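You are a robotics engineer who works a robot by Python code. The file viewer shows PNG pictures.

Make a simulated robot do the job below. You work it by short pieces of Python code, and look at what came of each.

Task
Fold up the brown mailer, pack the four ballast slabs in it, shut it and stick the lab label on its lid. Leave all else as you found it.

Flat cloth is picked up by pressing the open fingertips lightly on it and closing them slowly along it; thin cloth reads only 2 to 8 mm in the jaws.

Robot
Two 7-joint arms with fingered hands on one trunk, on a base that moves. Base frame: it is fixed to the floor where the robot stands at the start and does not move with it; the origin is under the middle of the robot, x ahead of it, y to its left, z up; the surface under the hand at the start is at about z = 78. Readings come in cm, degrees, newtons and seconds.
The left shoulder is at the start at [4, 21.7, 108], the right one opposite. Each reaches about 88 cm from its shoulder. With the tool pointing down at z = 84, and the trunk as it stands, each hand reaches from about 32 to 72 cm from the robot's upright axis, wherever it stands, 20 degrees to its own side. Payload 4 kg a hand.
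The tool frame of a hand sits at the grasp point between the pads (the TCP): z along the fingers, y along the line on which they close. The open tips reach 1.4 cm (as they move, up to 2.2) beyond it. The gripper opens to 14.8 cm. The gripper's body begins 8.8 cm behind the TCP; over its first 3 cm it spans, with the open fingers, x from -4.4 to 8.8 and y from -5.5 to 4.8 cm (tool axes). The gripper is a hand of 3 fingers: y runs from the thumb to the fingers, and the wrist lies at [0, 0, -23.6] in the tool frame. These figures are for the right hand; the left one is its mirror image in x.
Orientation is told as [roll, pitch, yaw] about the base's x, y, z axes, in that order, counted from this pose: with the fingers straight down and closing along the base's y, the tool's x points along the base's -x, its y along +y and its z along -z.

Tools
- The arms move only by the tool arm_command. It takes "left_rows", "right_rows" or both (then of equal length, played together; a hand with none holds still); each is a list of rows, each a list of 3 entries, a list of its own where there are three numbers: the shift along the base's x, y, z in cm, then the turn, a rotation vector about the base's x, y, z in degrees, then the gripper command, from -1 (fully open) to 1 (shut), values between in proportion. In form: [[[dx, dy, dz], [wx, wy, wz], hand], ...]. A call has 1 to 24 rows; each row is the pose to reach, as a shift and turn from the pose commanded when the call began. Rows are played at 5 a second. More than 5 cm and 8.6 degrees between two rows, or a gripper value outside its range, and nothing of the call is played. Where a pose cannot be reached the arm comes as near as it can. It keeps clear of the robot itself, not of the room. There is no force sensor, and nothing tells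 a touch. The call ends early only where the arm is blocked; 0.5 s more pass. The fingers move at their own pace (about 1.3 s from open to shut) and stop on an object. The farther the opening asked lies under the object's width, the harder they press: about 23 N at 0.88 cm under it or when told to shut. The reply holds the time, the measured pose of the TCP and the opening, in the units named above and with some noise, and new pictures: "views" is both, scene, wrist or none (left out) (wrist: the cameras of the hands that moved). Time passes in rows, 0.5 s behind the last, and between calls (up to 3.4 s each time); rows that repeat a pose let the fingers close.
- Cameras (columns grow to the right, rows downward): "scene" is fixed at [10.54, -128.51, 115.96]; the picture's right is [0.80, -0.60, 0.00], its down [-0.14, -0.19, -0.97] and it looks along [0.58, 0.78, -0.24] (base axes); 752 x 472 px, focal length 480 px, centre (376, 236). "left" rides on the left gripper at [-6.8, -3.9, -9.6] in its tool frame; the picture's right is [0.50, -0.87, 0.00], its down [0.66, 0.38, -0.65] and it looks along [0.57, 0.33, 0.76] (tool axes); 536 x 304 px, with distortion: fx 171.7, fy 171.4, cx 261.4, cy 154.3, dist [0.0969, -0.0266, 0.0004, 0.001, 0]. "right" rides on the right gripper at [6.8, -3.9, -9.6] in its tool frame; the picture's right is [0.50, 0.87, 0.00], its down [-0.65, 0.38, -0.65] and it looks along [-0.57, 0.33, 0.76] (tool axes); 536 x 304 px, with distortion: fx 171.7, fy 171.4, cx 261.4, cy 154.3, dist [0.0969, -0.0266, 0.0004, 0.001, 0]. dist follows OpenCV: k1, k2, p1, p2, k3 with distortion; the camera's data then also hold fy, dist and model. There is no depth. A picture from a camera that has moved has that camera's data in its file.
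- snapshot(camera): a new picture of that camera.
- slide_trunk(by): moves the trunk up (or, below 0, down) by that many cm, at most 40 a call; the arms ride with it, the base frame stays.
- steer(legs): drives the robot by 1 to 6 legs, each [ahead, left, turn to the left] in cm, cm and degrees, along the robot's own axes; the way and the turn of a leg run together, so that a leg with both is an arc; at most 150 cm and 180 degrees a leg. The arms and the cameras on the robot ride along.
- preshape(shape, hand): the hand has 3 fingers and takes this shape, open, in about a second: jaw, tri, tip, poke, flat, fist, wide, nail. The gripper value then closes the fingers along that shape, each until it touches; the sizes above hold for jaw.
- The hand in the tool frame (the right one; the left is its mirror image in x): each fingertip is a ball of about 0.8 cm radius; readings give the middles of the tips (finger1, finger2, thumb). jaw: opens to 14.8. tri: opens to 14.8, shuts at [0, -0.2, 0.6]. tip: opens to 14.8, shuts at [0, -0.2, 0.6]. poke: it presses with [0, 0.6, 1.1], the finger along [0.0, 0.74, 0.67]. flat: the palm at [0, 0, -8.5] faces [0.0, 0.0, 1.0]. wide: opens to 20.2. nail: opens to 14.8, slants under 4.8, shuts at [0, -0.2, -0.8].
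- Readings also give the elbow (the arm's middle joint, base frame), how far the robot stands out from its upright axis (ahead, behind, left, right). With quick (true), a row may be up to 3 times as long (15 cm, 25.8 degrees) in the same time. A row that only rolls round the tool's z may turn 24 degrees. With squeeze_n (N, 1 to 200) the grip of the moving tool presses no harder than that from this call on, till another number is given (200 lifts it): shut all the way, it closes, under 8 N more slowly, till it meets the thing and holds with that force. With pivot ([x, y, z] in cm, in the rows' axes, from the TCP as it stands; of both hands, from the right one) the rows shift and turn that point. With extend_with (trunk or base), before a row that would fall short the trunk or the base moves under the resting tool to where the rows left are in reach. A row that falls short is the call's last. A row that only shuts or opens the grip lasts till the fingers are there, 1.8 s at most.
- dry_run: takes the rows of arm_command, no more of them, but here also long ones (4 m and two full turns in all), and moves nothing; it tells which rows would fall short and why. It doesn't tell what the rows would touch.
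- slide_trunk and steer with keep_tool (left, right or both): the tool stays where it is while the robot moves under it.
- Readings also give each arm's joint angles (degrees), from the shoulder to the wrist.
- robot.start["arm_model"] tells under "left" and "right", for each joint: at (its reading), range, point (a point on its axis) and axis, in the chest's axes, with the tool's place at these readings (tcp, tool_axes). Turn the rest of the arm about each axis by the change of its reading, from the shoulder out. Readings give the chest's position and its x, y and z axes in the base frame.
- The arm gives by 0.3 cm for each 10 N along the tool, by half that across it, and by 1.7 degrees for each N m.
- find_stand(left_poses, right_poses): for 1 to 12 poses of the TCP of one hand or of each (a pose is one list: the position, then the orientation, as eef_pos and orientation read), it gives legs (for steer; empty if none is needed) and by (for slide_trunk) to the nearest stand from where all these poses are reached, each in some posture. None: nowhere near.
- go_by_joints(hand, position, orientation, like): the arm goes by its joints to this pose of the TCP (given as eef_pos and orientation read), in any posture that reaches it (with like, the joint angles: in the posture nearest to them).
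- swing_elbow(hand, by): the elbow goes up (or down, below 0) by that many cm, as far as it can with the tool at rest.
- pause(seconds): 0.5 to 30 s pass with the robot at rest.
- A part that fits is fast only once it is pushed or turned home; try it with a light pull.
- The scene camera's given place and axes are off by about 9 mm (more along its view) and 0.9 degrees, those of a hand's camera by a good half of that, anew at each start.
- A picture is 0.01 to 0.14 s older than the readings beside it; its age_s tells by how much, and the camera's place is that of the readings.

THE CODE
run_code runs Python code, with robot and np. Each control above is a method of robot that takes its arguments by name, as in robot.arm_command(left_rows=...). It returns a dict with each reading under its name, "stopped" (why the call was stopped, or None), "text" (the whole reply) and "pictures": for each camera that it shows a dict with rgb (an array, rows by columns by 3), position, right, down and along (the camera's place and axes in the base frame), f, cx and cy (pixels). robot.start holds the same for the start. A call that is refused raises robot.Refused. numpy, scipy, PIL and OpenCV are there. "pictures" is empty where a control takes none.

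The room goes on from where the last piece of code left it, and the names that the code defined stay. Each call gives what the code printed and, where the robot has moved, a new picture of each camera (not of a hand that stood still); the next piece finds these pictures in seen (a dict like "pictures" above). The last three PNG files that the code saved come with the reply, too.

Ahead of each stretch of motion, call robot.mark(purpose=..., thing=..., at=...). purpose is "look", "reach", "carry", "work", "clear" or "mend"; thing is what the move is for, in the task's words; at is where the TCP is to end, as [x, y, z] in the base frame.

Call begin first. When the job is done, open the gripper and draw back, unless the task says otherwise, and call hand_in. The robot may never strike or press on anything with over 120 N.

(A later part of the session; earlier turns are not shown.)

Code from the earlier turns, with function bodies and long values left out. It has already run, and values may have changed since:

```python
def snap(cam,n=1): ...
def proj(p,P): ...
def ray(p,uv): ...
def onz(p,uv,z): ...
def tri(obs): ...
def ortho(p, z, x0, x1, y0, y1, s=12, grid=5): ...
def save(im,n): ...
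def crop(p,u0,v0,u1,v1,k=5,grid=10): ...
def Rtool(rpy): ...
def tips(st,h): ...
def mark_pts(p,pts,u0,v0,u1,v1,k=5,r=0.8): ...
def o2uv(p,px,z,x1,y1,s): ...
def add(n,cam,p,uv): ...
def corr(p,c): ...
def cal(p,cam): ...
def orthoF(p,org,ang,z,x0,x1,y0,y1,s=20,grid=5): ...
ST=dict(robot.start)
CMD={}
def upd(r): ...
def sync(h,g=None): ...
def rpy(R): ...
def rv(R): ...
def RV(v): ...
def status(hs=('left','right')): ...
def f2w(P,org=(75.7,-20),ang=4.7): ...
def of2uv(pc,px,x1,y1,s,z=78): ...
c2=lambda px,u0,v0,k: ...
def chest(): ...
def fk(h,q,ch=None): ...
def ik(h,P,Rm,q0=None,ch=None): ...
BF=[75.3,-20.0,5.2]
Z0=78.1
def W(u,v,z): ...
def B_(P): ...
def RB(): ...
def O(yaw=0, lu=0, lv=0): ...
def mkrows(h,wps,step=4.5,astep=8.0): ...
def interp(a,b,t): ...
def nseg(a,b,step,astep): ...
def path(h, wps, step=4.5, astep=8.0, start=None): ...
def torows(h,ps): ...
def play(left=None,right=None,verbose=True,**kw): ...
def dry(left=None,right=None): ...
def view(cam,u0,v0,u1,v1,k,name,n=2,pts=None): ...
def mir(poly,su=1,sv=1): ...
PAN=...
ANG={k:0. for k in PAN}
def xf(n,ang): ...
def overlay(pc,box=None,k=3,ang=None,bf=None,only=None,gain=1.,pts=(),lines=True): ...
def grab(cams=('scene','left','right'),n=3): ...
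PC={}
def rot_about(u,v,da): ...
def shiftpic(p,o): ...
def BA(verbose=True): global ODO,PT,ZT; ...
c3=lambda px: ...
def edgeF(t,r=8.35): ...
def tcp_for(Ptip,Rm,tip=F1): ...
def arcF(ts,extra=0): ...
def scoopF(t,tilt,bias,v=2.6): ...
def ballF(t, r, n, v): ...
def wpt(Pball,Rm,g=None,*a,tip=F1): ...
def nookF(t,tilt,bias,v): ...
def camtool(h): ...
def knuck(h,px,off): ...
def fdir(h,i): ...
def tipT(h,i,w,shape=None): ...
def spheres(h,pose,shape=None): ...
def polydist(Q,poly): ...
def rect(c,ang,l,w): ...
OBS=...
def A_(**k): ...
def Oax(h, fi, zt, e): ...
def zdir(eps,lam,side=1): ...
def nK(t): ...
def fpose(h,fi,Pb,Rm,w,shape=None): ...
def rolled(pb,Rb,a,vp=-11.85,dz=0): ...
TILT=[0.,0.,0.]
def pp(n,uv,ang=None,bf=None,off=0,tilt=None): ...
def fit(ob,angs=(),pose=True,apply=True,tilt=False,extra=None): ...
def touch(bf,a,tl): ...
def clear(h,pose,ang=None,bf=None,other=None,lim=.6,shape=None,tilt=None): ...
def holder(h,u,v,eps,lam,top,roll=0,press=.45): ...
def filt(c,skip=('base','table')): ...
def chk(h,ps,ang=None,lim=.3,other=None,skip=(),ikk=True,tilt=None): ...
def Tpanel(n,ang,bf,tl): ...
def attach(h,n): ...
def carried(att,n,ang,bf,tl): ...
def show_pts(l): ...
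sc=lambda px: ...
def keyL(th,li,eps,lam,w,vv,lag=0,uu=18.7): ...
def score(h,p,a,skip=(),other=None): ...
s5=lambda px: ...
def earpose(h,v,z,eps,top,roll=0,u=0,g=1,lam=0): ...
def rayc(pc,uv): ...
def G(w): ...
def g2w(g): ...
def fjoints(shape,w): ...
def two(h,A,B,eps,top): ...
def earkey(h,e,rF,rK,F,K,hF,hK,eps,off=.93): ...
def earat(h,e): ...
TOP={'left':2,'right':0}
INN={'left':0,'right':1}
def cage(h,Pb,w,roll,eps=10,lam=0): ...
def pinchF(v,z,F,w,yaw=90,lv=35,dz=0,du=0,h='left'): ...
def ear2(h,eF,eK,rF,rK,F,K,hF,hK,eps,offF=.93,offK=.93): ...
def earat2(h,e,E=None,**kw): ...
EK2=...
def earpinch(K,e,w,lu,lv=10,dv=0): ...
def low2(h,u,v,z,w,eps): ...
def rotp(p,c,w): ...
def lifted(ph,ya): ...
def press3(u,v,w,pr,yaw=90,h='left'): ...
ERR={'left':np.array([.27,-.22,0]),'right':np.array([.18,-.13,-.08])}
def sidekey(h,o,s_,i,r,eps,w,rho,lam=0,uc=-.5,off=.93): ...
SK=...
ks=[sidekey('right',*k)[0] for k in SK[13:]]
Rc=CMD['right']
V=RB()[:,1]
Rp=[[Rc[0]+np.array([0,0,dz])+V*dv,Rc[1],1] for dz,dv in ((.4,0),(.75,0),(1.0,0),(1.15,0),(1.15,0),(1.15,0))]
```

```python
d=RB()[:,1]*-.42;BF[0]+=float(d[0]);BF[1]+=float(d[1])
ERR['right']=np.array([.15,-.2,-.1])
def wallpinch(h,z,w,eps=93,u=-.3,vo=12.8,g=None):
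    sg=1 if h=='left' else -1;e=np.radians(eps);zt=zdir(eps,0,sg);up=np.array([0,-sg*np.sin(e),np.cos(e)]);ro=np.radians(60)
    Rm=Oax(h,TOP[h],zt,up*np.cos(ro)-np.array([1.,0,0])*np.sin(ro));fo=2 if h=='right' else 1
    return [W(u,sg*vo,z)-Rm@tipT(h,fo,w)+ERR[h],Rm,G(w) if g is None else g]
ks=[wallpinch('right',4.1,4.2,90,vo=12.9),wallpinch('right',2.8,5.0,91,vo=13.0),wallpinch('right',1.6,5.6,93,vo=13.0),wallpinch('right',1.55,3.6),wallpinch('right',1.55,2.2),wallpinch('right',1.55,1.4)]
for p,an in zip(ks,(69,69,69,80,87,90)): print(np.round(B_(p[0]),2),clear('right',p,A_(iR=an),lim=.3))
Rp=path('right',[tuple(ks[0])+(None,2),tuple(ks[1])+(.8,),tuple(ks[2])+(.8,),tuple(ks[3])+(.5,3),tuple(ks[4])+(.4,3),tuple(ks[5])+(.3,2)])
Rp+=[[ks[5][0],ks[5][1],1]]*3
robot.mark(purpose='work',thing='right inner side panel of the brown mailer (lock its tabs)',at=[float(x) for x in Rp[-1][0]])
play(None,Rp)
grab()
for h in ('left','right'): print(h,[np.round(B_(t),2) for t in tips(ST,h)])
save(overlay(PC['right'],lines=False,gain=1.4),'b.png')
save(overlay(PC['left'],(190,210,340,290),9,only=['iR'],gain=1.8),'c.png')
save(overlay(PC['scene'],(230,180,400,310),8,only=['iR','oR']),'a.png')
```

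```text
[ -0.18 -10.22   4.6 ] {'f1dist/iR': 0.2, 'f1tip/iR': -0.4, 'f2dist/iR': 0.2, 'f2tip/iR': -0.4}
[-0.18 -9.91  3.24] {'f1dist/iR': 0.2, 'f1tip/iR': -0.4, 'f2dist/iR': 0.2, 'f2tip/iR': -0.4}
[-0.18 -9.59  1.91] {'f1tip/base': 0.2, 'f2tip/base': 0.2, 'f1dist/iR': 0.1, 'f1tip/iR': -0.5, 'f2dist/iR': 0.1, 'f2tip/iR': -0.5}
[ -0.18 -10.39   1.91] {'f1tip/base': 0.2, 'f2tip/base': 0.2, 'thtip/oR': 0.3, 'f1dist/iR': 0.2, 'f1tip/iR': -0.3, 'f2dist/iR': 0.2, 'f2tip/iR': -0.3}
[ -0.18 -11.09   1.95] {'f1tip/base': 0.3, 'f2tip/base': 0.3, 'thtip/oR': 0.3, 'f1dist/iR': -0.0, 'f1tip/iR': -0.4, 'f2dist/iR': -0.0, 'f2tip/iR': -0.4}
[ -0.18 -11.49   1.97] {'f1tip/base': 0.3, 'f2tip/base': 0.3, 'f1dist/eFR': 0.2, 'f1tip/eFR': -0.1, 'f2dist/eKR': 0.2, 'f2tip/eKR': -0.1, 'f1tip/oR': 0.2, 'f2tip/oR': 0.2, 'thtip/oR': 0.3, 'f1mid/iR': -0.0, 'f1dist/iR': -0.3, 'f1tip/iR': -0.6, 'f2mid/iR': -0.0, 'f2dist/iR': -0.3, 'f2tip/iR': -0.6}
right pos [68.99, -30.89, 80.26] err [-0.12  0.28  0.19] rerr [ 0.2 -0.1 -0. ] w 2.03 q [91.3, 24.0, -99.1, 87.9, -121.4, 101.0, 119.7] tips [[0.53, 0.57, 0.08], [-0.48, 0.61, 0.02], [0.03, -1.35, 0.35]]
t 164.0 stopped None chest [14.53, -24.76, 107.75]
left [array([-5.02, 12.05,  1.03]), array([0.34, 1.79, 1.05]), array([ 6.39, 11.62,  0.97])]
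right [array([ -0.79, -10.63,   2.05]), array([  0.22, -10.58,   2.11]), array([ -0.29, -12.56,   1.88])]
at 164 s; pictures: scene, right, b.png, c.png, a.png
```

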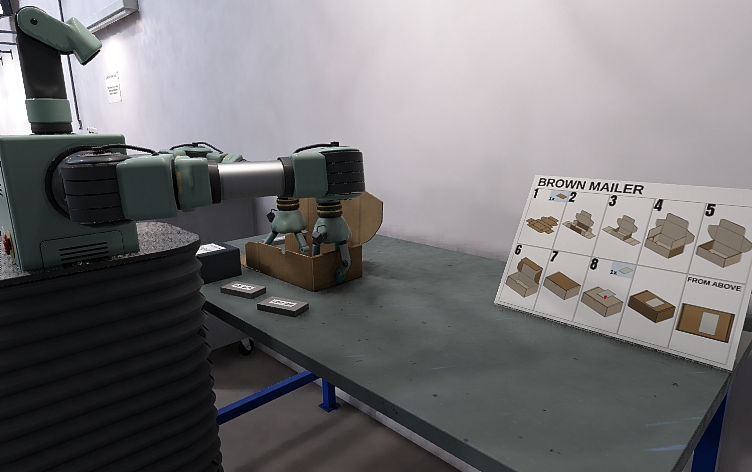

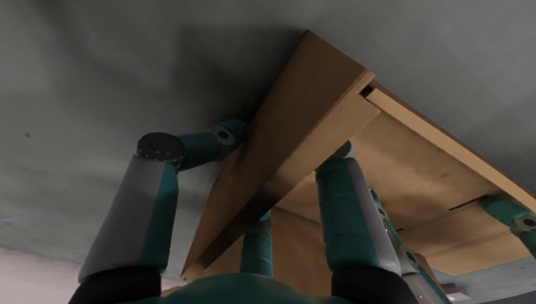

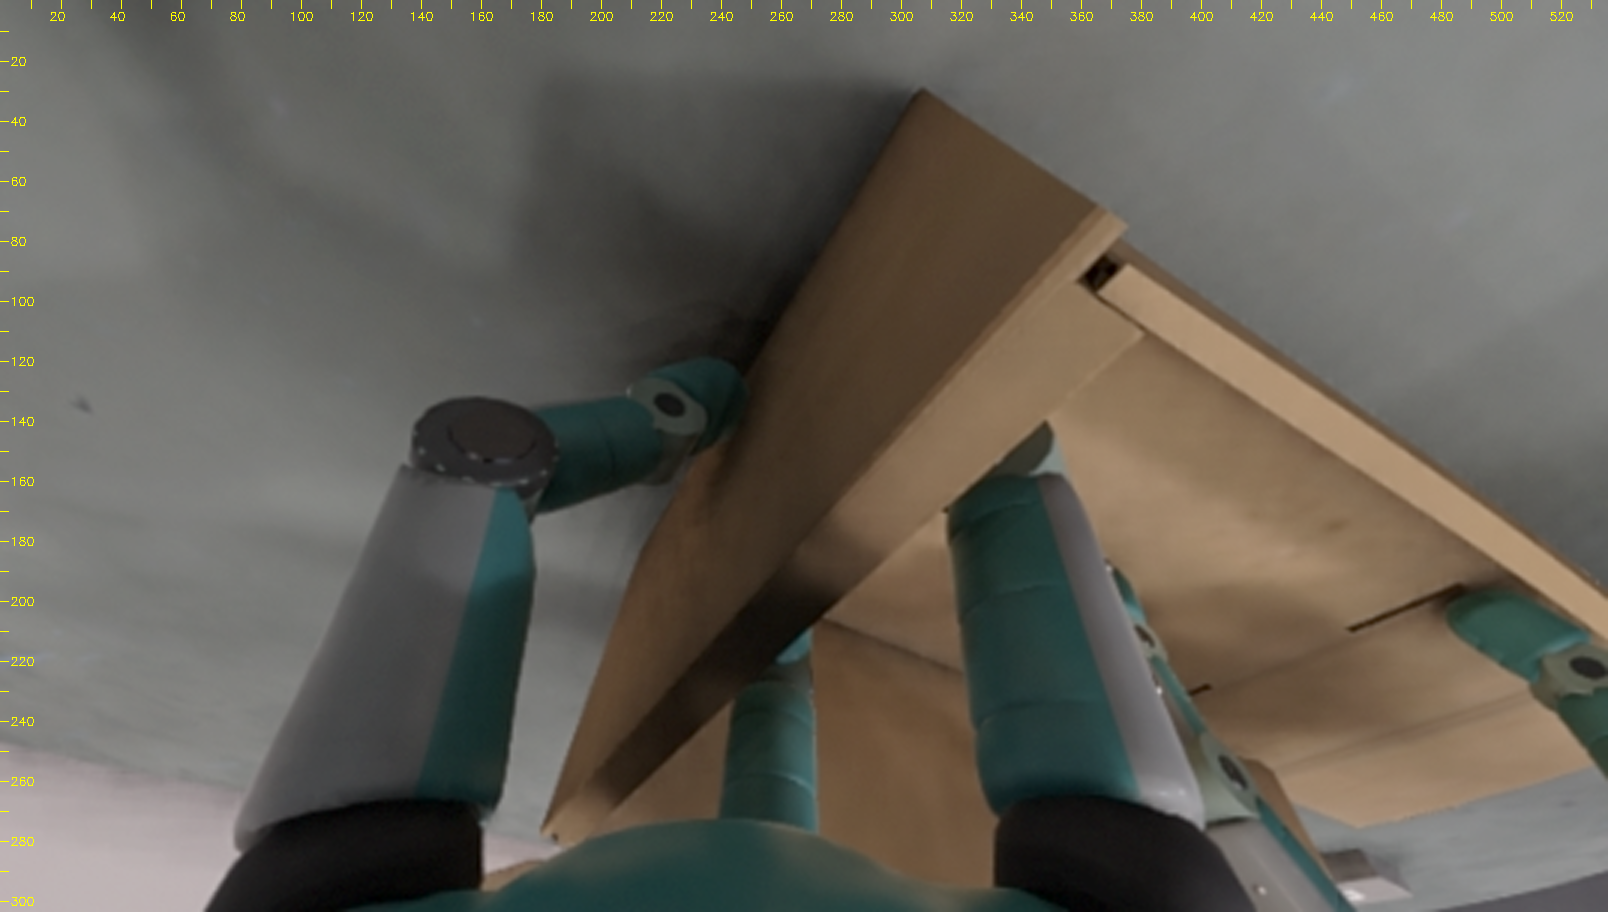

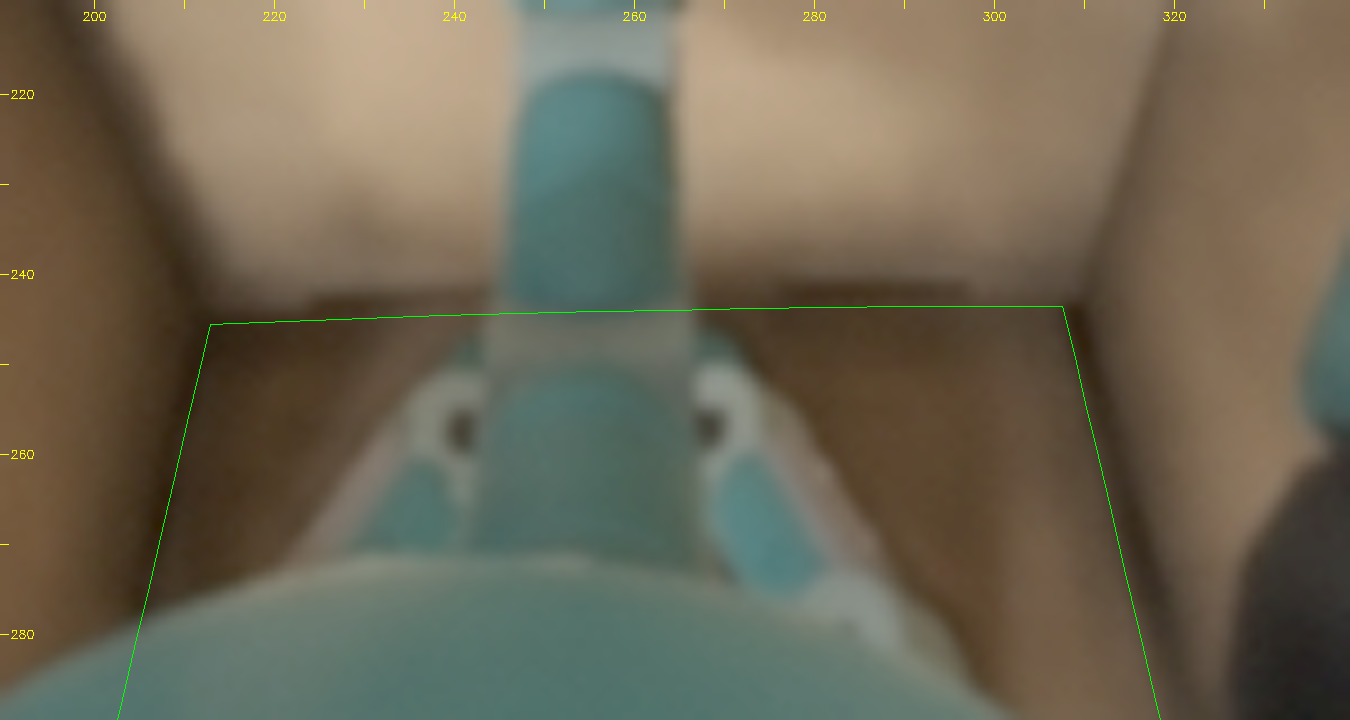

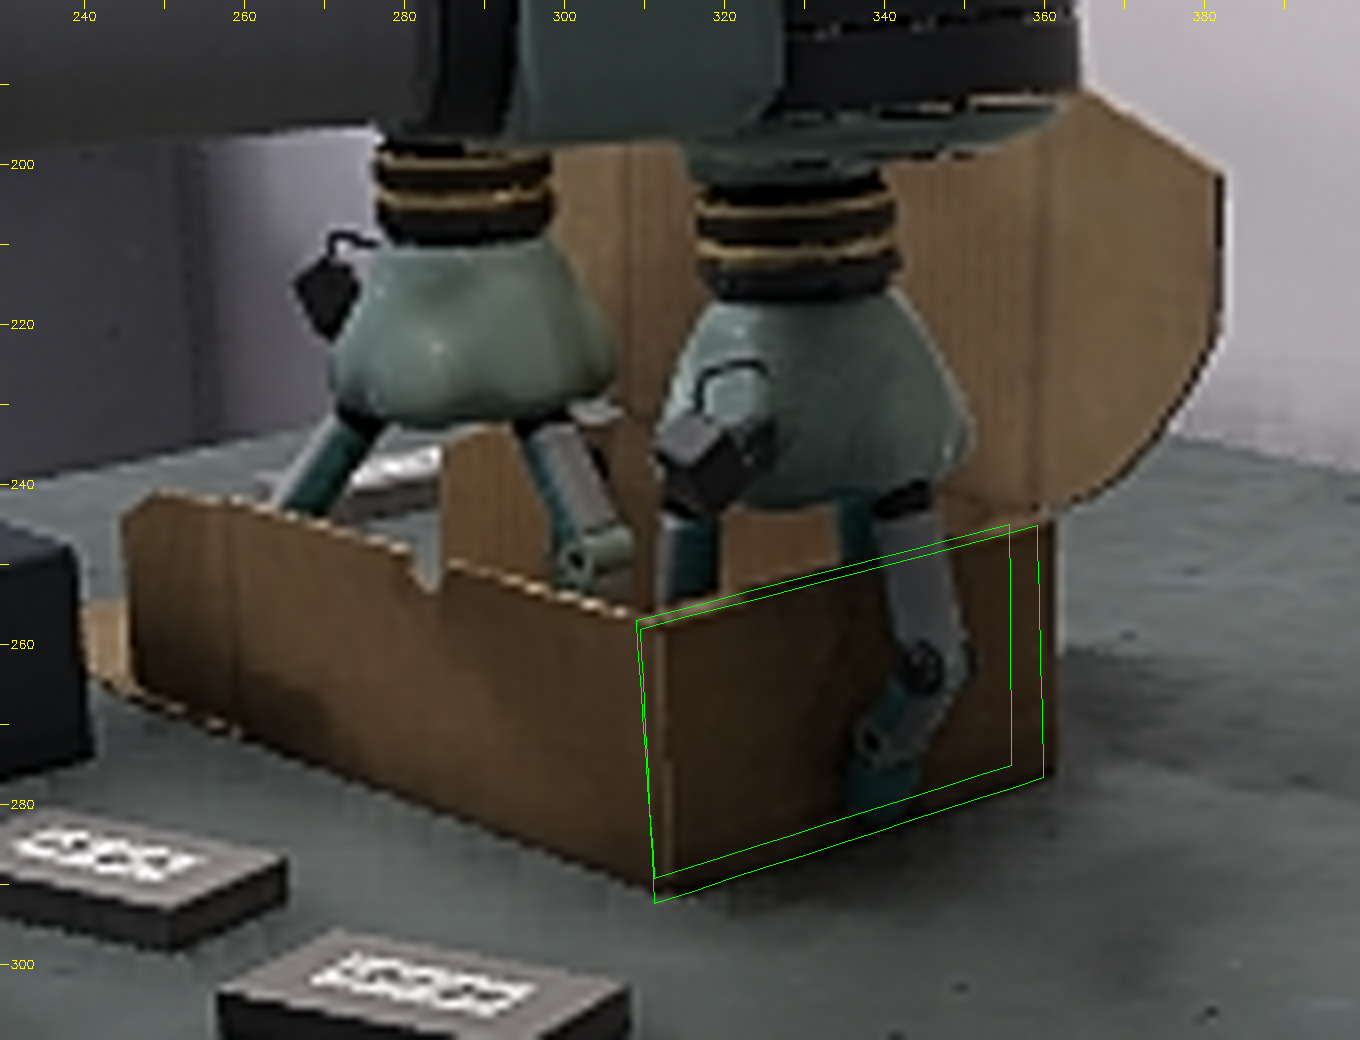

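```python
grab()
print(status())
print(BF,TILT,ANG)
overlay(PC['left'],(0,0,536,304),2,gain=1.5)
overlay(PC['scene'],(200,130,470,340),4)
import inspect
print(EK2); print(SK)
```

```text
left pos [66.8, -11.3, 79.67] err [-0.33  0.3   0.47] rerr [-0.2  0.4  0. ] w 11.72 q [89.1, 20.4, -96.5, 85.2, -120.9, 100.0, 64.9] tips [[-5.78, 3.31, 0.57], [5.8, 3.39, 0.53], [-0.04, -6.57, 0.55]]
right pos [68.99, -30.89, 80.26] err [-0.12  0.28  0.19] rerr [ 0.2 -0.1 -0. ] w 2.03 q [91.3, 24.0, -99.1, 87.9, -121.4, 101.0, 119.7] tips [[0.53, 0.57, 0.08], [-0.48, 0.61, 0.02], [0.03, -1.35, 0.35]]
t 164.0 stopped None chest [14.53, -24.76, 107.75]
None
[67.51204999458344, -19.79206067869765, 8.926344249709166] [0.0, 0.0, 0.0] {'base': 0.0, 'F': 91.5, 'K': 85.87424246455357, 'lid': -1.378837039176881, 'tuck': 0.0, 'eFL': 3.049681028374969, 'eKL': 21.163811204914264, 'flL': 0.0, 'oL': 0.0, 'sL': 0.0, 'iL': 0.0, 'eFR': 90, 'eKR': 90, 'flR': 0.0, 'oR': 90, 'sR': 90, 'iR': 90}
[[  7.    27.     6.3    5.7   92.3   90.     2.2    3.3   14.  ]
 [ 18.    35.     6.3    5.6   92.3   90.     2.3    3.6   14.  ]
 [ 30.    44.     6.2    5.5   92.    90.     2.6    4.    13.  ]
 [ 45.    54.     5.8    5.3   91.5   90.     3.     4.3   12.  ]
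 [ 60.    64.     5.3    5.1   91.    90.     3.2    4.5   11.  ]
 [ 75.    76.     5.     4.9   91.    90.     3.2    4.5   10.  ]
 [ 90.    90.     4.8    4.75  91.    90.     3.2    4.5   10.  ]
 [105.   105.     4.7    4.7   91.    91.     3.2    4.5   10.  ]
 [120.   120.     4.75   4.75  91.    91.     3.2    4.5   10.  ]
 [140.   140.     4.9    4.9   91.    91.     3.2    4.5   10.  ]]
[(14, 5, 4, 4.1, 27, 5.5, 0, 0), (24, 8, 6, 4.3, 27, 5.5, 0, 0), (36, 12, 8, 4.6, 27, 5.5, 0, 0), (50, 15, 11, 5.0, 27, 5.5, 0, 0), (65, 16, 12, 5.4, 27, 5.5, 0, 0), (80, 16, 12, 5.8, 27, 5.5, 3, 1), (90, 18, 13, 6.0, 31, 5.5, 12, 4), (90, 28, 19, 6.1, 45, 5.5, 30, 6), (90, 38, 25, 6.1, 62, 5.5, 50, 6), (90, 45, 32, 6.1, 80, 5.8, 60, 3), (90, 50, 38, 6.1, 93, 7.6, 60, 0), (90, 54, 42, 6.0, 98, 9.6, 60, 0), (90, 60, 48, 5.9, 93, 10.4, 60, 0), (90, 68, 57, 5.8, 89, 9.0, 60, 0), (90, 76, 68, 5.7, 89, 6.7, 60, 0), (90, 84, 80, 5.6, 89, 3.6, 60, 0), (90, 90, 90, 5.5, 89, 1.3, 60, 0)]
at 164 s; pictures: none, as the robot has not moved
```

```python
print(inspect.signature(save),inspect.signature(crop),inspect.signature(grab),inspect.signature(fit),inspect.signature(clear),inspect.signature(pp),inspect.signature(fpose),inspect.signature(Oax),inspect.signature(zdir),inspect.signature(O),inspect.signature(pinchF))
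im=overlay(PC['left'],(0,0,536,304),2,gain=1.5)
print(type(im))
save(im,'a.png')
save(overlay(PC['scene'],(200,130,470,340),4),'b.png')
save(overlay(PC['right'],(0,0,536,304),2,gain=1.5),'c.png')
print(PAN.keys() if hasattr(PAN,'keys') else PAN)
print(OBS)
```

```text
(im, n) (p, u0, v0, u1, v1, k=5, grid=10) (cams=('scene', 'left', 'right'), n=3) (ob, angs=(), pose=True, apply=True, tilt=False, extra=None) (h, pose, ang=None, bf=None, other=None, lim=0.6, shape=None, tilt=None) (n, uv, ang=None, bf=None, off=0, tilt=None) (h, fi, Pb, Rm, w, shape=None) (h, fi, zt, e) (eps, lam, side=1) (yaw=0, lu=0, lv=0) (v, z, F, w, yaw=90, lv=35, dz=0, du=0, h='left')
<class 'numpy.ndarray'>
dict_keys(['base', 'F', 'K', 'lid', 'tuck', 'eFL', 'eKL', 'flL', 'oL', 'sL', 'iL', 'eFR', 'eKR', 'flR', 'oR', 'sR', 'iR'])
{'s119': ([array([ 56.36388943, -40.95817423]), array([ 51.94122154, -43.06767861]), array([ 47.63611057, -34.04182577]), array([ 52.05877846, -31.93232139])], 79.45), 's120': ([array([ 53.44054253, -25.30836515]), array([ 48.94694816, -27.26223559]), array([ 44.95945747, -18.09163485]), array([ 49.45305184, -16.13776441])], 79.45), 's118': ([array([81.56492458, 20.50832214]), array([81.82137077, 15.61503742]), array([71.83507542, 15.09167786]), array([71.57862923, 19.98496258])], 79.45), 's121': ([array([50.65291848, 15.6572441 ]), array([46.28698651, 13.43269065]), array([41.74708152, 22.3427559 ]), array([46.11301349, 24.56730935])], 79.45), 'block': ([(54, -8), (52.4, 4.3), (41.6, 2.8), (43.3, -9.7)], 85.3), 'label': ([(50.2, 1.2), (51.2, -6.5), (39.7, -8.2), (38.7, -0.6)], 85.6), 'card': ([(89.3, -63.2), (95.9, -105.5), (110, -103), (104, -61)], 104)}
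at 164 s; pictures: a.png, b.png, c.png
```

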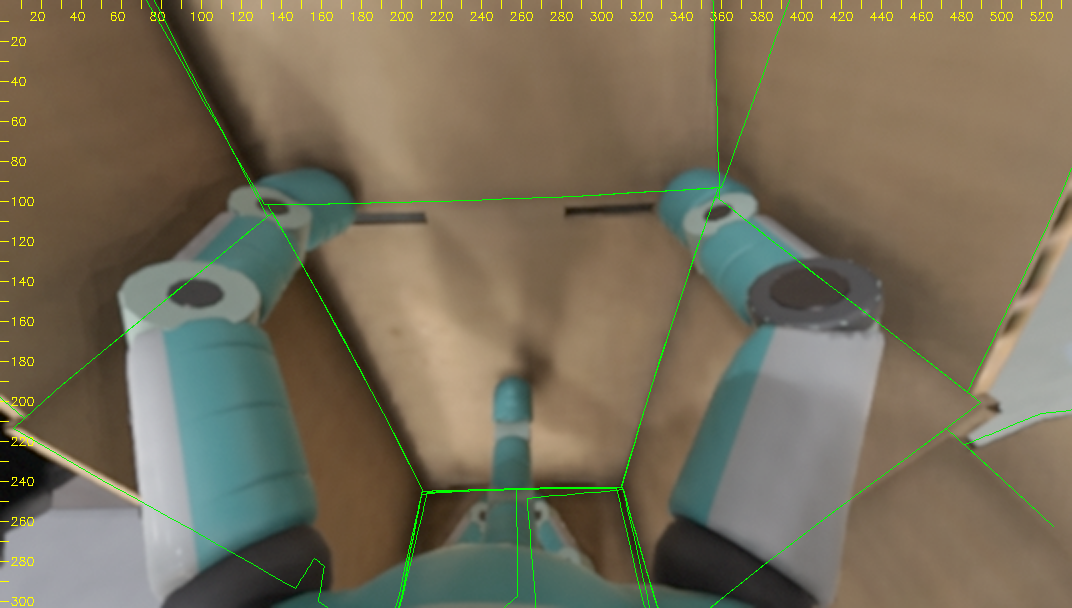

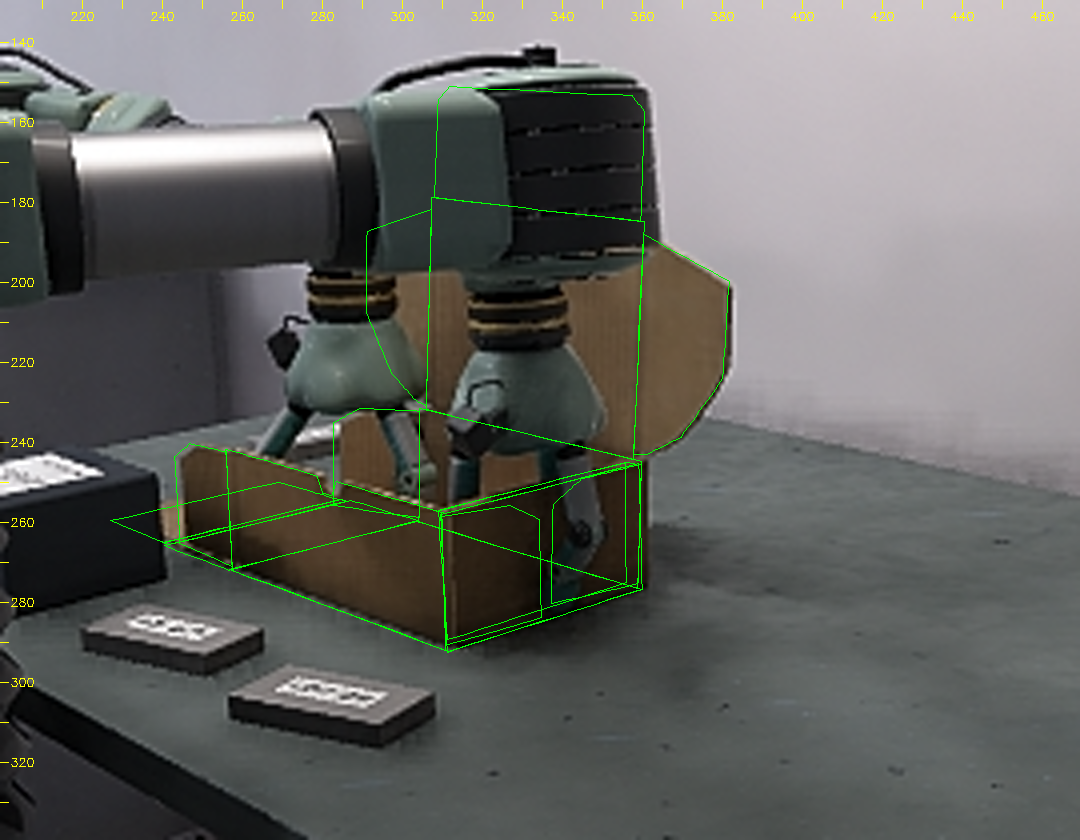

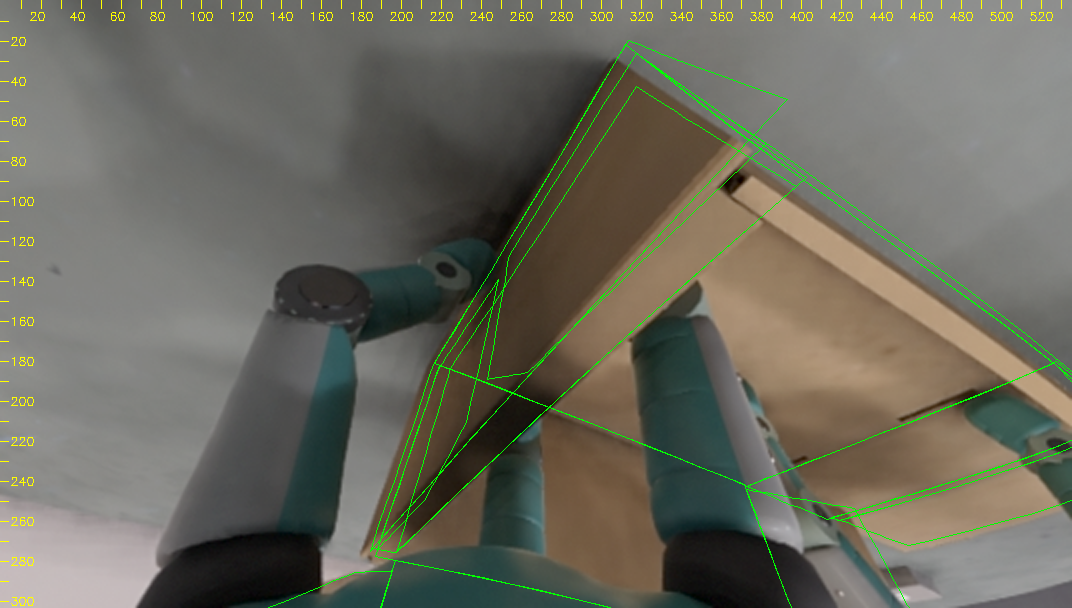

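```python
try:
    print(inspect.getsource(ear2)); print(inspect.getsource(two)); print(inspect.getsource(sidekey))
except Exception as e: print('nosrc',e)
print([np.round(B_(np.array([x,y,Z0])),1) for x,y in OBS['block'][0]])
for e in [7,18,30,45,60,90,120,140]:
    p=earat2('left',e) if e>7 else earat2('left',e,offF=1.6,offK=1.6)
    print(e,np.round(B_(p[0]),1),round(g2w(p[2]),1),np.round(RB().T@p[1][:,2],2),[np.round(B_(p[0]+p[1]@tipT('left',i,g2w(p[2]))),1) for i in range(3)] if False else '')
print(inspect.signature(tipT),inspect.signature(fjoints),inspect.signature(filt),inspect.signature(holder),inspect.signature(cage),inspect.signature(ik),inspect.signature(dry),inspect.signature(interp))
print(clear('left',earat2('left',7,offF=1.6,offK=1.6),lim=1.0))
```

```text
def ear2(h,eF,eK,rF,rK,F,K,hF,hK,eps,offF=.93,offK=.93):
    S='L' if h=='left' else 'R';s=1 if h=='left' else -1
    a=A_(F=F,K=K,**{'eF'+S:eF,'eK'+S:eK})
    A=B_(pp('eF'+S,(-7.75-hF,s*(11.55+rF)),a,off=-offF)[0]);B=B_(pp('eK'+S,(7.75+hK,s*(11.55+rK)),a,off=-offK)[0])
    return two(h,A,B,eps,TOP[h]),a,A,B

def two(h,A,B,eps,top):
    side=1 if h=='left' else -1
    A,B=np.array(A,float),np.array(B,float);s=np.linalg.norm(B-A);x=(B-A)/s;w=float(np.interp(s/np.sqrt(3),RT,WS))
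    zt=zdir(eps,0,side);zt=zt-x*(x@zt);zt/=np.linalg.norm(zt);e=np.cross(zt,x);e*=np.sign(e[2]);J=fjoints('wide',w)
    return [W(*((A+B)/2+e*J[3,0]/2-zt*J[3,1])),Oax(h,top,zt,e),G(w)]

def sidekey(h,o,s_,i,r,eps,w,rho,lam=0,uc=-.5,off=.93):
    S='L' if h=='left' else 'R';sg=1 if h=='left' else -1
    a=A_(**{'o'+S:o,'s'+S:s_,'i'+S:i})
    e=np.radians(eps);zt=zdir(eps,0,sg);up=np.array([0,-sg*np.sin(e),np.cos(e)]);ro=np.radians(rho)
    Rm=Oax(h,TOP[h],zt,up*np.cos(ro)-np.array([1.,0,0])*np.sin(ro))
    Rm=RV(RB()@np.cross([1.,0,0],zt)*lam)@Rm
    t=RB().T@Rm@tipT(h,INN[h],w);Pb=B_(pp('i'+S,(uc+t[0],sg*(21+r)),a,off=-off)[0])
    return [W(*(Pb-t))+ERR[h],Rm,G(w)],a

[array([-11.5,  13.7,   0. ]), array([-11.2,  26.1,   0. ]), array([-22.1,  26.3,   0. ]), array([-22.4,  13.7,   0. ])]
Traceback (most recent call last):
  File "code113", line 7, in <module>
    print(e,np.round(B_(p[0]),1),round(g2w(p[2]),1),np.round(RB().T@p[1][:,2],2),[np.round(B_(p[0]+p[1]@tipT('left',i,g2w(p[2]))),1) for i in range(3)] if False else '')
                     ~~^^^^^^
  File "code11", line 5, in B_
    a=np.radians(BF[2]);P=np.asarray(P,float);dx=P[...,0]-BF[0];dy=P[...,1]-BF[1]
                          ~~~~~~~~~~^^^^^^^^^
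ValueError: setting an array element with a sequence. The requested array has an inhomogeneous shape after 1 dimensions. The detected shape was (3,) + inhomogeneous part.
at 164 s; pictures: none, as the robot has not moved
```

```python
BF0=list(BF)
for du,dv,dy in [(0,0,0),(2,-2,0),(3,-2,-2)]:
    c=f2w([du,dv,0],BF0[:2],BF0[2]);BF[:]=[c[0],c[1],BF0[2]+dy]
    print('shift',du,dv,dy)
    q=None
    for e in [3,7,18,30,45,60,90,120,140]:
        kw=dict(offF=1.7,offK=1.6) if e==3 else {}
        p,a,A,B=earat2('left',e,**kw)
        a['K']=86 if e<20 else a['K']
        q,er=ik('left',p[0],p[1],q)
        print(e,np.round(B_(p[0]),1),round(g2w(p[2]),1),{k:v for k,v in clear('left',p,a,lim=.8).items() if not ('tip/e' in k)},q,er)
BF[:]=BF0
```

```text
shift 0 0 0
3 [-1.6 16.6  7.3] 16.4 {'f2mid/eFL': 0.7, 'f2dist/eFL': 0.6, 'f1dist/eKL': 0.7} [  39.6   43.2  -33.6   83.5  -80.    86.3 -103.6] 0.0
7 [-1.3 17.1  6.9] 14.4 {'f2mid/eFL': 0.5, 'f2dist/eFL': -0.1, 'f1mid/eKL': 0.6, 'f1dist/eKL': 0.2} [  41.    42.9  -34.7   80.4  -80.1   89.3 -107.6] 0.0
18 [-1.1 17.   6.5] 12.3 {'f2dist/eFL': 0.3, 'f1dist/eKL': 0.5} [  42.4   42.1  -36.    78.1  -80.7   91.6 -112. ] 0.0
30 [-0.8 16.7  6.3] 10.1 {'f2dist/eFL': 0.6} [  43.2   41.   -36.7   75.8  -80.7   93.4 -116.3] 0.0
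45 [-0.5 16.   6.2] 8.1 {} [  42.4   40.   -35.9   75.9  -80.4   91.7 -116.6] 0.0
60 [-0.4 15.   6.1] 6.8 {} [  39.3   39.3  -33.4   79.   -79.7   86.5 -114. ] 0.0
90 [-0.4 12.8  5.7] 5.4 {} [  36.    37.3  -31.2   82.9  -80.    79.8 -111.4] 0.0
120 [-0.4 10.3  5.8] 5.7 {'f2dist/eFL': 0.5, 'f1dist/eKL': 0.5} [  36.5   35.1  -32.3   84.3  -81.6   77.2 -106.9] 0.0
140 [-0.4  8.6  6.2] 7.4 {'f2mid/eFL': 0.5, 'f2dist/eFL': 0.3, 'f1mid/eKL': 0.4, 'f1dist/eKL': 0.2, 'cam/flL': 0.2} [  37.4   33.7  -33.2   85.2  -82.7   75.8 -102.4] 0.0
shift 2 -2 0
3 [-1.6 16.6  7.3] 16.4 {'f2mid/eFL': 0.7, 'f2dist/eFL': 0.6, 'f1dist/eKL': 0.7} [  88.1   47.  -120.3   79.4 -152.9  -64.    74.7] 0.0
7 [-1.3 17.1  6.9] 14.4 {'f2mid/eFL': 0.5, 'f2dist/eFL': -0.1, 'f1mid/eKL': 0.6, 'f1dist/eKL': 0.2} [  87.3   46.1 -120.1   76.2 -152.4  -67.8   75.4] 0.0
18 [-1.1 17.   6.5] 12.3 {'f2dist/eFL': 0.3, 'f1dist/eKL': 0.5} [  86.6   44.8 -119.7   73.6 -152.5  -70.6   74.8] 0.0
30 [-0.8 16.7  6.3] 10.1 {'f2dist/eFL': 0.6} [  85.3   43.6 -118.6   71.1 -151.8  -73.3   73.6] 0.0
45 [-0.5 16.   6.2] 8.1 {} [  84.2   43.1 -117.5   71.2 -151.3  -71.9   71.5] 0.0
60 [-0.4 15.   6.1] 6.8 {} [  82.9   44.  -116.1   74.5 -151.1  -66.1   66.7] 0.0
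90 [-0.4 12.8  5.7] 5.4 {} [  80.6   43.9 -113.7   78.4 -150.8  -58.2   59.5] 0.0
120 [-0.4 10.3  5.8] 5.7 {'f2dist/eFL': 0.5, 'f1dist/eKL': 0.5} [  80.8   41.6 -113.7   79.5 -150.8  -54.6   59.4] 0.0
140 [-0.4  8.6  6.2] 7.4 {'f2mid/eFL': 0.5, 'f2dist/eFL': 0.3, 'f1mid/eKL': 0.4, 'f1dist/eKL': 0.2, 'cam/flL': 0.2} [  81.6   40.  -114.1   80.2 -150.5  -52.6   61. ] 0.0
shift 3 -2 -2
3 [-1.6 16.6  7.3] 16.4 {'f2mid/eFL': 0.7, 'f2dist/eFL': 0.6, 'f1dist/eKL': 0.7} [  87.1   43.7 -119.7   71.9 -151.2  -71.1   78.2] 0.01
7 [-1.3 17.1  6.9] 14.4 {'f2mid/eFL': 0.5, 'f2dist/eFL': -0.1, 'f1mid/eKL': 0.6, 'f1dist/eKL': 0.2} [  86.2   42.6 -119.4   68.4 -150.5  -75.2   79. ] 0.0
18 [-1.1 17.   6.5] 12.3 {'f2dist/eFL': 0.3, 'f1dist/eKL': 0.5} [  85.4   41.2 -118.9   65.5 -150.4  -78.3   78.5] 0.0
30 [-0.8 16.7  6.3] 10.1 {'f2dist/eFL': 0.6} [  84.2   39.8 -117.8   62.7 -149.6  -81.2   77.5] 0.0
45 [-0.5 16.   6.2] 8.1 {} [  83.2   39.4 -116.9   62.8 -149.1  -79.7   75.4] 0.0
60 [-0.4 15.   6.1] 6.8 {} [  82.3   40.5 -115.8   66.7 -149.2  -73.4   70.6] 0.0
90 [-0.4 12.8  5.7] 5.4 {} [  80.6   40.7 -114.    71.3 -149.4  -65.1   63.4] 0.0
120 [-0.4 10.3  5.8] 5.7 {'f2dist/eFL': 0.5, 'f1dist/eKL': 0.5} [  80.9   38.6 -114.1   72.8 -149.6  -61.4   63.2] 0.0
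140 [-0.4  8.6  6.2] 7.4 {'f2mid/eFL': 0.5, 'f2dist/eFL': 0.3, 'f1mid/eKL': 0.4, 'f1dist/eKL': 0.2, 'cam/flL': 0.2} [  81.7   37.2 -114.6   73.7 -149.4  -59.2   64.8] 0.0
at 164 s; pictures: none, as the robot has not moved
```

```python
TOP['left']=0;INN['left']=1
def wallpinch(h,z,w,eps=93,u=-.3,vo=12.8,g=None):
    sg=1 if h=='left' else -1;e=np.radians(eps);zt=zdir(eps,0,sg);up=np.array([0,-sg*np.sin(e),np.cos(e)]);ro=np.radians(60)
    Rm=Oax(h,TOP[h],zt,up*np.cos(ro)-np.array([1.,0,0])*np.sin(ro))
    return [W(u,sg*vo,z)-Rm@tipT(h,2,w)+ERR[h],Rm,G(w) if g is None else g]
ANG.update(K=89)
for w in (8,9,10):
  for v in (-8,-9,-10):
    p=press3(0,v,w,.6,0,'right');print(w,v,fjoints('wide',w)[3].round(2),filt(clear('right',p,lim=.6)))
RH=press3(0,-9,9,.6,0,'right')
q=np.array([41,43,-35,80,-80,89,135.])
for e in [3,7,18,30,45,60,90,120,140]:
    kw=dict(offF=1.7,offK=1.6) if e==3 else {}
    p,a,A,B=earat2('left',e,**kw)
    q,er=ik('left',p[0],p[1],q)
    print(e,np.round(B_(p[0]),1),round(g2w(p[2]),1),{k:v for k,v in clear('left',p,a,lim=.8,other=RH).items() if not ('tip/e' in k)},q,er)
old=dict(ANG);ANG.update(eFL=90,eKL=90,K=90)
for v in (33.5,25.6):
    p=low2('left',-1,v,1.3,5.5,27);q,er=ik('left',p[0],p[1],q);print(v,{k:v for k,v in clear('left',p,lim=.8,other=RH).items() if not k.endswith(('iL','table'))},q,er)
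for k in SK:
    p,a=sidekey('left',*k);q,er=ik('left',p[0],p[1],q);print(k[:3],np.round(B_(p[0]),1),{k:v for k,v in clear('left',p,a,lim=.5,other=RH).items()},q,er)
p=wallpinch('left',1.55,1.4);q,er=ik('left',p[0],p[1],q);print(clear('left',p,a,lim=.5,other=RH),q,er)
ANG.update(old)
```

```text
8 -8 [4.8 0.6] {'thtip/eFR': 0.5, 'thprox/eKR': 0.5, 'thtip/eKR': 0.5, 'thprox/oR': -0.5, 'thdist/oR': 0.5, 'thtip/oR': 0.2, 'thprox/sR': -0.5, 'thprox/iR': 0.1}
8 -9 [4.8 0.6] {'thprox/oR': 0.2, 'thprox/sR': 0.2}
8 -10 [4.8 0.6] {}
9 -8 [5.3 0.6] {'thprox/eKR': 0.6, 'thprox/oR': -0.5, 'thprox/sR': -0.5, 'thprox/iR': 0.1}
9 -9 [5.3 0.6] {'thprox/oR': 0.3, 'thprox/sR': 0.3}
9 -10 [5.3 0.6] {}
10 -8 [5.8 0.6] {'thprox/oR': -0.4, 'thprox/sR': -0.4, 'thprox/iR': 0.1}
10 -9 [5.8 0.6] {'thprox/oR': 0.3, 'thprox/sR': 0.3}
10 -10 [5.8 0.6] {}
3 [-1.6 16.6  7.3] 16.4 {'thmid/eFL': 0.7, 'thdist/eFL': 0.6} [ 39.7  43.2 -33.6  83.4 -79.9  86.3 136.4] 0.0
7 [-1.3 17.1  6.9] 14.4 {'thmid/eFL': 0.5, 'thdist/eFL': -0.1, 'f2dist/eKL': 0.4} [ 41.   42.9 -34.8  80.4 -80.   89.2 132.3] 0.0
18 [-1.1 17.   6.5] 12.3 {'thdist/eFL': 0.3, 'f2dist/eKL': 0.7} [ 42.4  42.1 -36.1  78.  -80.6  91.5 127.9] 0.0
30 [-0.8 16.7  6.3] 10.1 {'thdist/eFL': 0.6} [ 43.3  41.  -36.8  75.7 -80.6  93.3 123.7] 0.0
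45 [-0.5 16.   6.2] 8.1 {} [ 42.5  40.  -36.1  75.8 -80.3  91.6 123.4] 0.0
60 [-0.4 15.   6.1] 6.8 {} [ 39.4  39.4 -33.5  79.  -79.6  86.4 126. ] 0.0
90 [-0.4 12.8  5.7] 5.4 {} [ 36.1  37.3 -31.4  82.8 -79.9  79.7 128.5] 0.0
120 [-0.4 10.3  5.8] 5.7 {'thdist/eFL': 0.5, 'f2dist/eKL': 0.5} [ 36.6  35.2 -32.4  84.3 -81.4  77.1 133. ] 0.0
140 [-0.4  8.6  6.2] 7.4 {'thmid/eFL': 0.5, 'thdist/eFL': 0.3, 'f2mid/eKL': 0.4, 'f2dist/eKL': 0.2} [ 37.4  33.8 -33.3  85.2 -82.5  75.7 137.5] 0.0
33.5 {} [ 47.   54.5 -41.9  63.5 -86.3 106.3 116.1] 0.0
25.6 {} [ 43.1  50.6 -38.4  76.6 -86.7  94.4 132.2] 0.0
(14, 5, 4) [-0.3 24.3  5. ] {'f2mid/iL': 0.2, 'f2dist/iL': 0.1, 'f2tip/iL': -0.1, 'thmid/iL': 0.2, 'thdist/iL': 0.1, 'thtip/iL': -0.1} [ 45.5  49.8 -38.5  77.4 -87.4  94.6 135.2] 0.0
(24, 8, 6) [-0.3 23.6  7.7] {'f2dist/iL': 0.3, 'f2tip/iL': -0.1, 'thdist/iL': 0.3, 'thtip/iL': -0.1} [ 47.4  50.2 -37.9  80.4 -87.6  94.7 139.6] 0.0
(36, 12, 8) [-0.3 22.  10.8] {'f2dist/iL': 0.4, 'f2tip/iL': -0.2, 'thdist/iL': 0.4, 'thtip/iL': -0.2} [ 49.9  49.8 -37.3  84.  -88.3  94.2 145.6] 0.0
(50, 15, 11) [-0.3 19.1 13.7] {'f2tip/iL': -0.2, 'thtip/iL': -0.2} [ 52.7  47.9 -37.   87.8 -89.7  92.8 153.2] 0.0
(65, 16, 12) [-0.3 15.6 15.8] {'f2tip/iL': -0.2, 'thtip/iL': -0.2} [ 55.1  44.8 -37.3  91.  -91.8  90.7 160.6] 0.0
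(80, 16, 12) [-0.3 11.9 16.7] {'f2tip/iL': -0.2, 'thtip/iL': -0.1} [ 57.3  40.8 -38.7  92.1 -93.9  89.3 162.5] 0.0
(90, 18, 13) [-0.3  9.2 16.2] {'f2tip/iL': -0.2, 'thtip/iL': 0.2} [ 61.7  37.3 -43.6  90.1 -96.7  91.8 154.8] 0.0
(90, 28, 19) [-0.3  8.1 14.7] {'f2tip/iL': -0.2, 'thtip/iL': 0.3} [  71.3   34.7  -54.7   88.3 -103.9   98.2  140.3] 0.0
(90, 38, 25) [-0.3  7.6 13. ] {'f2tip/iL': -0.1, 'thtip/iL': 0.2} [  81.5   30.4  -68.1   86.8 -111.5  104.7  124.6] 0.0
(90, 45, 32) [-0.3  7.2 11.7] {'f1tip/iL': 0.3, 'f2tip/iL': -0.0, 'thtip/iL': 0.4} [  90.6   23.6  -81.2   85.8 -119.4  111.3  119.4] 0.0
(90, 50, 38) [-0.3  7.2 10.8] {'f1tip/iL': 0.0, 'f2tip/iL': 0.0} [  95.5   17.3  -90.1   84.4 -124.9  116.5  121.1] 0.0
(90, 54, 42) [-0.3  7.6 10.2] {'f1tip/iL': 0.0, 'f2tip/iL': 0.0} [  96.8   14.8  -93.9   82.7 -126.1  118.7  120.2] 0.0
(90, 60, 48) [-0.3  8.   8.7] {'f1tip/iL': 0.1, 'f2tip/iL': 0.1} [  93.2   18.6  -90.5   85.7 -126.   114.7  122.1] 0.0
(90, 68, 57) [-0.3  8.2  6.8] {'f1tip/iL': 0.2, 'f2tip/iL': 0.2} [  89.5   21.3  -88.    87.7 -126.2  110.7  123.4] 0.0
(90, 76, 68) [-0.3  8.8  5.2] {'thtip/eFL': 0.5, 'thtip/oL': 0.2, 'f1tip/iL': 0.2, 'f2tip/iL': 0.2} [  87.8   22.2  -88.3   88.3 -127.   109.4  123.8] 0.0
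(90, 84, 80) [-0.3  9.7  4. ] {'thtip/eFL': -0.2, 'thtip/eKL': 0.1, 'thdist/oL': 0.2, 'thtip/oL': -0.5, 'f1tip/iL': 0.3, 'f2tip/iL': 0.3} [  86.6   23.4  -88.5   88.9 -127.5  108.3  123.7] 0.0
(90, 90, 90) [-0.3 10.6  3.6] {'thdist/eFL': 0.3, 'thtip/eFL': -0.4, 'thdist/eKL': 0.4, 'thtip/eKL': -0.1, 'thdist/oL': -0.0, 'thtip/oL': -0.7, 'f1tip/iL': 0.3, 'f2tip/iL': 0.3, 'thtip/iL': 0.1} [  86.1   24.7  -88.7   89.6 -127.6  107.8  123.4] 0.0
{'f1tip/base': 0.4, 'f2tip/base': 0.4, 'f1tip/eFL': 0.3, 'thtip/eFL': 0.1, 'f2tip/eKL': 0.3, 'thtip/eKL': 0.2, 'thdist/oL': 0.4, 'thtip/oL': -0.2, 'f1mid/iL': 0.5, 'f1dist/iL': 0.2, 'f1tip/iL': -0.2, 'f2mid/iL': 0.5, 'f2dist/iL': 0.2, 'f2tip/iL': -0.2} [  86.3   22.7  -91.7   87.8 -129.4  108.8  123.2] 0.0
at 164 s; pictures: none, as the robot has not moved
```

```python
ANG.update(K=88)
E0,a0,A0,B0=earat2('left',3,offF=1.7,offK=1.6)
print(A0,B0)
RH=press3(0,-9.4,9,.65,0,'right')
b=B_(CMD['right'][0]);print(b,B_(RH[0]))
pR=path('right',[(None,None,G(9)),(W(b[0],b[1]+.4,b[2]),None,None),(W(b[0],b[1]+1.2,b[2]),None,None),(RH[0]+[0,0,1.0],RH[1],None),(RH[0]+[0,0,.4],None,None),(RH[0],None,None)])
L0=CMD['left']
R1=O(128)
w1=[W(-.8,8.5,11.5),R1,G(9)]
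mid=interp(w1,E0,.5)
w2=[W(-2.0,17,15),mid[1],G(9)]
w3=[W(-1.6,22.5,10.0),interp(w1,E0,.93)[1],G(12)]
w4=[W(-1.6,21,7.9),E0[1],G(15)]
pL=path('left',[(W(-.1,8.0,5.5),O(122),G(10.5)),w1,w2,w3,w4],astep=8.4)
print(len(pL),len(pR))
chk('left',pL,lim=.7,other=pR)
chk('right',pR,lim=.3)
dry(pL,pR)
```

```text
[-9.02856171 17.93033719  2.3731261 ] [ 6.58786459 17.35512199  3.42      ]
[ -0.18286868 -11.4915395    1.97067551] [ 0.13266683 -9.52206356  1.        ]
21 6
0 {'thmid/K': 0.6, 'thmid/eKL': 0.5} 
1 {'f1mid/F': 0.6, 'f1mid/eFL': 0.6} 
last q [ 51.6  54.3 -57.2  79.8 -57.8  80.6 124.8]
0 {'f1tip/base': 0.2, 'f2tip/base': 0.2} 
1 {'f1tip/base': 0.2, 'f2tip/base': 0.2} 
2 {'f1tip/base': 0.2, 'f2tip/base': 0.2} 
4 {'f1tip/base': -0.2, 'f2tip/base': -0.2, 'f1tip/table': 0.0, 'f2tip/table': 0.0, 'thtip/table': 0.0} 
5 {'f1tip/base': -0.6, 'f2tip/base': -0.6, 'f1tip/table': -0.4, 'f2tip/table': -0.4, 'thtip/table': -0.4} 
last q [  88.6   22.8  -97.5   84.8 -120.6   98.3  119.1]
every row is in reach
left fingertips at the last pose, as now bent (base frame): [[62.2, -1.3, 92.2], [68.4, 1.9, 83.0], [56.9, 0.5, 82.3]]
right fingertips at the last pose, as now bent (base frame): [[68.4, -28.5, 79.2], [69.4, -28.3, 79.2], [69.2, -30.4, 78.8]]
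at 164 s; pictures: scene
```

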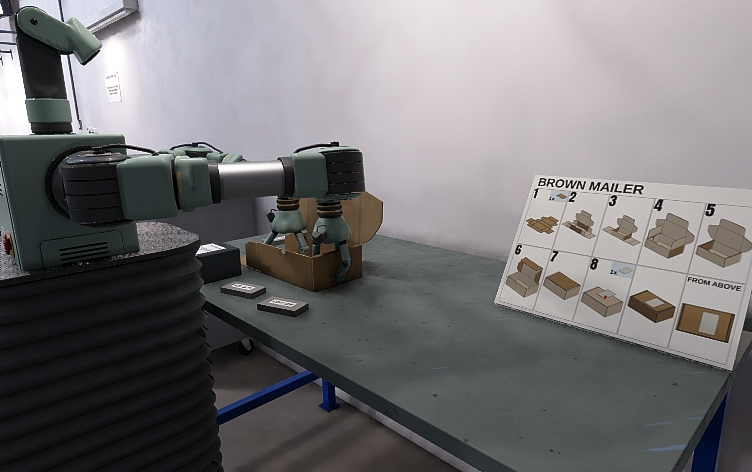

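```python
robot.mark(purpose='reach',thing='left ears of the brown mailer',at=list(map(float,w4[0])))
play(pL,pR)
grab()
save(overlay(PC['left'],(0,0,536,304),2,gain=1.5),'a.png')
save(overlay(PC['scene'],(200,130,470,340),4),'b.png')
save(overlay(PC['right'],(0,0,536,304),2,gain=1.5),'c.png')
```

```text
left pos [62.37, 0.89, 86.15] err [-0.3   0.18  0.15] rerr [-0.1 -0.  -0.2] w 14.81 q [51.6, 55.5, -57.5, 81.1, -56.8, 80.4, 124.6] tips [[-7.19, 4.25, 0.45], [7.22, 4.14, 0.52], [0.07, -8.32, 0.46]]
right pos [69.14, -28.69, 79.8] err [0.02 0.49 0.7 ] rerr [0.4 0.2 0.1] w 9.09 q [89.3, 22.8, -96.8, 85.9, -120.3, 98.9, 119.8] tips [[4.69, 2.65, 0.58], [-4.63, 2.72, 0.63], [0.07, -5.28, 0.54]]
t 169.6 stopped None chest [14.32, -24.67, 107.78]
at 170 s; pictures: scene, right, left, a.png, b.png, c.png
```

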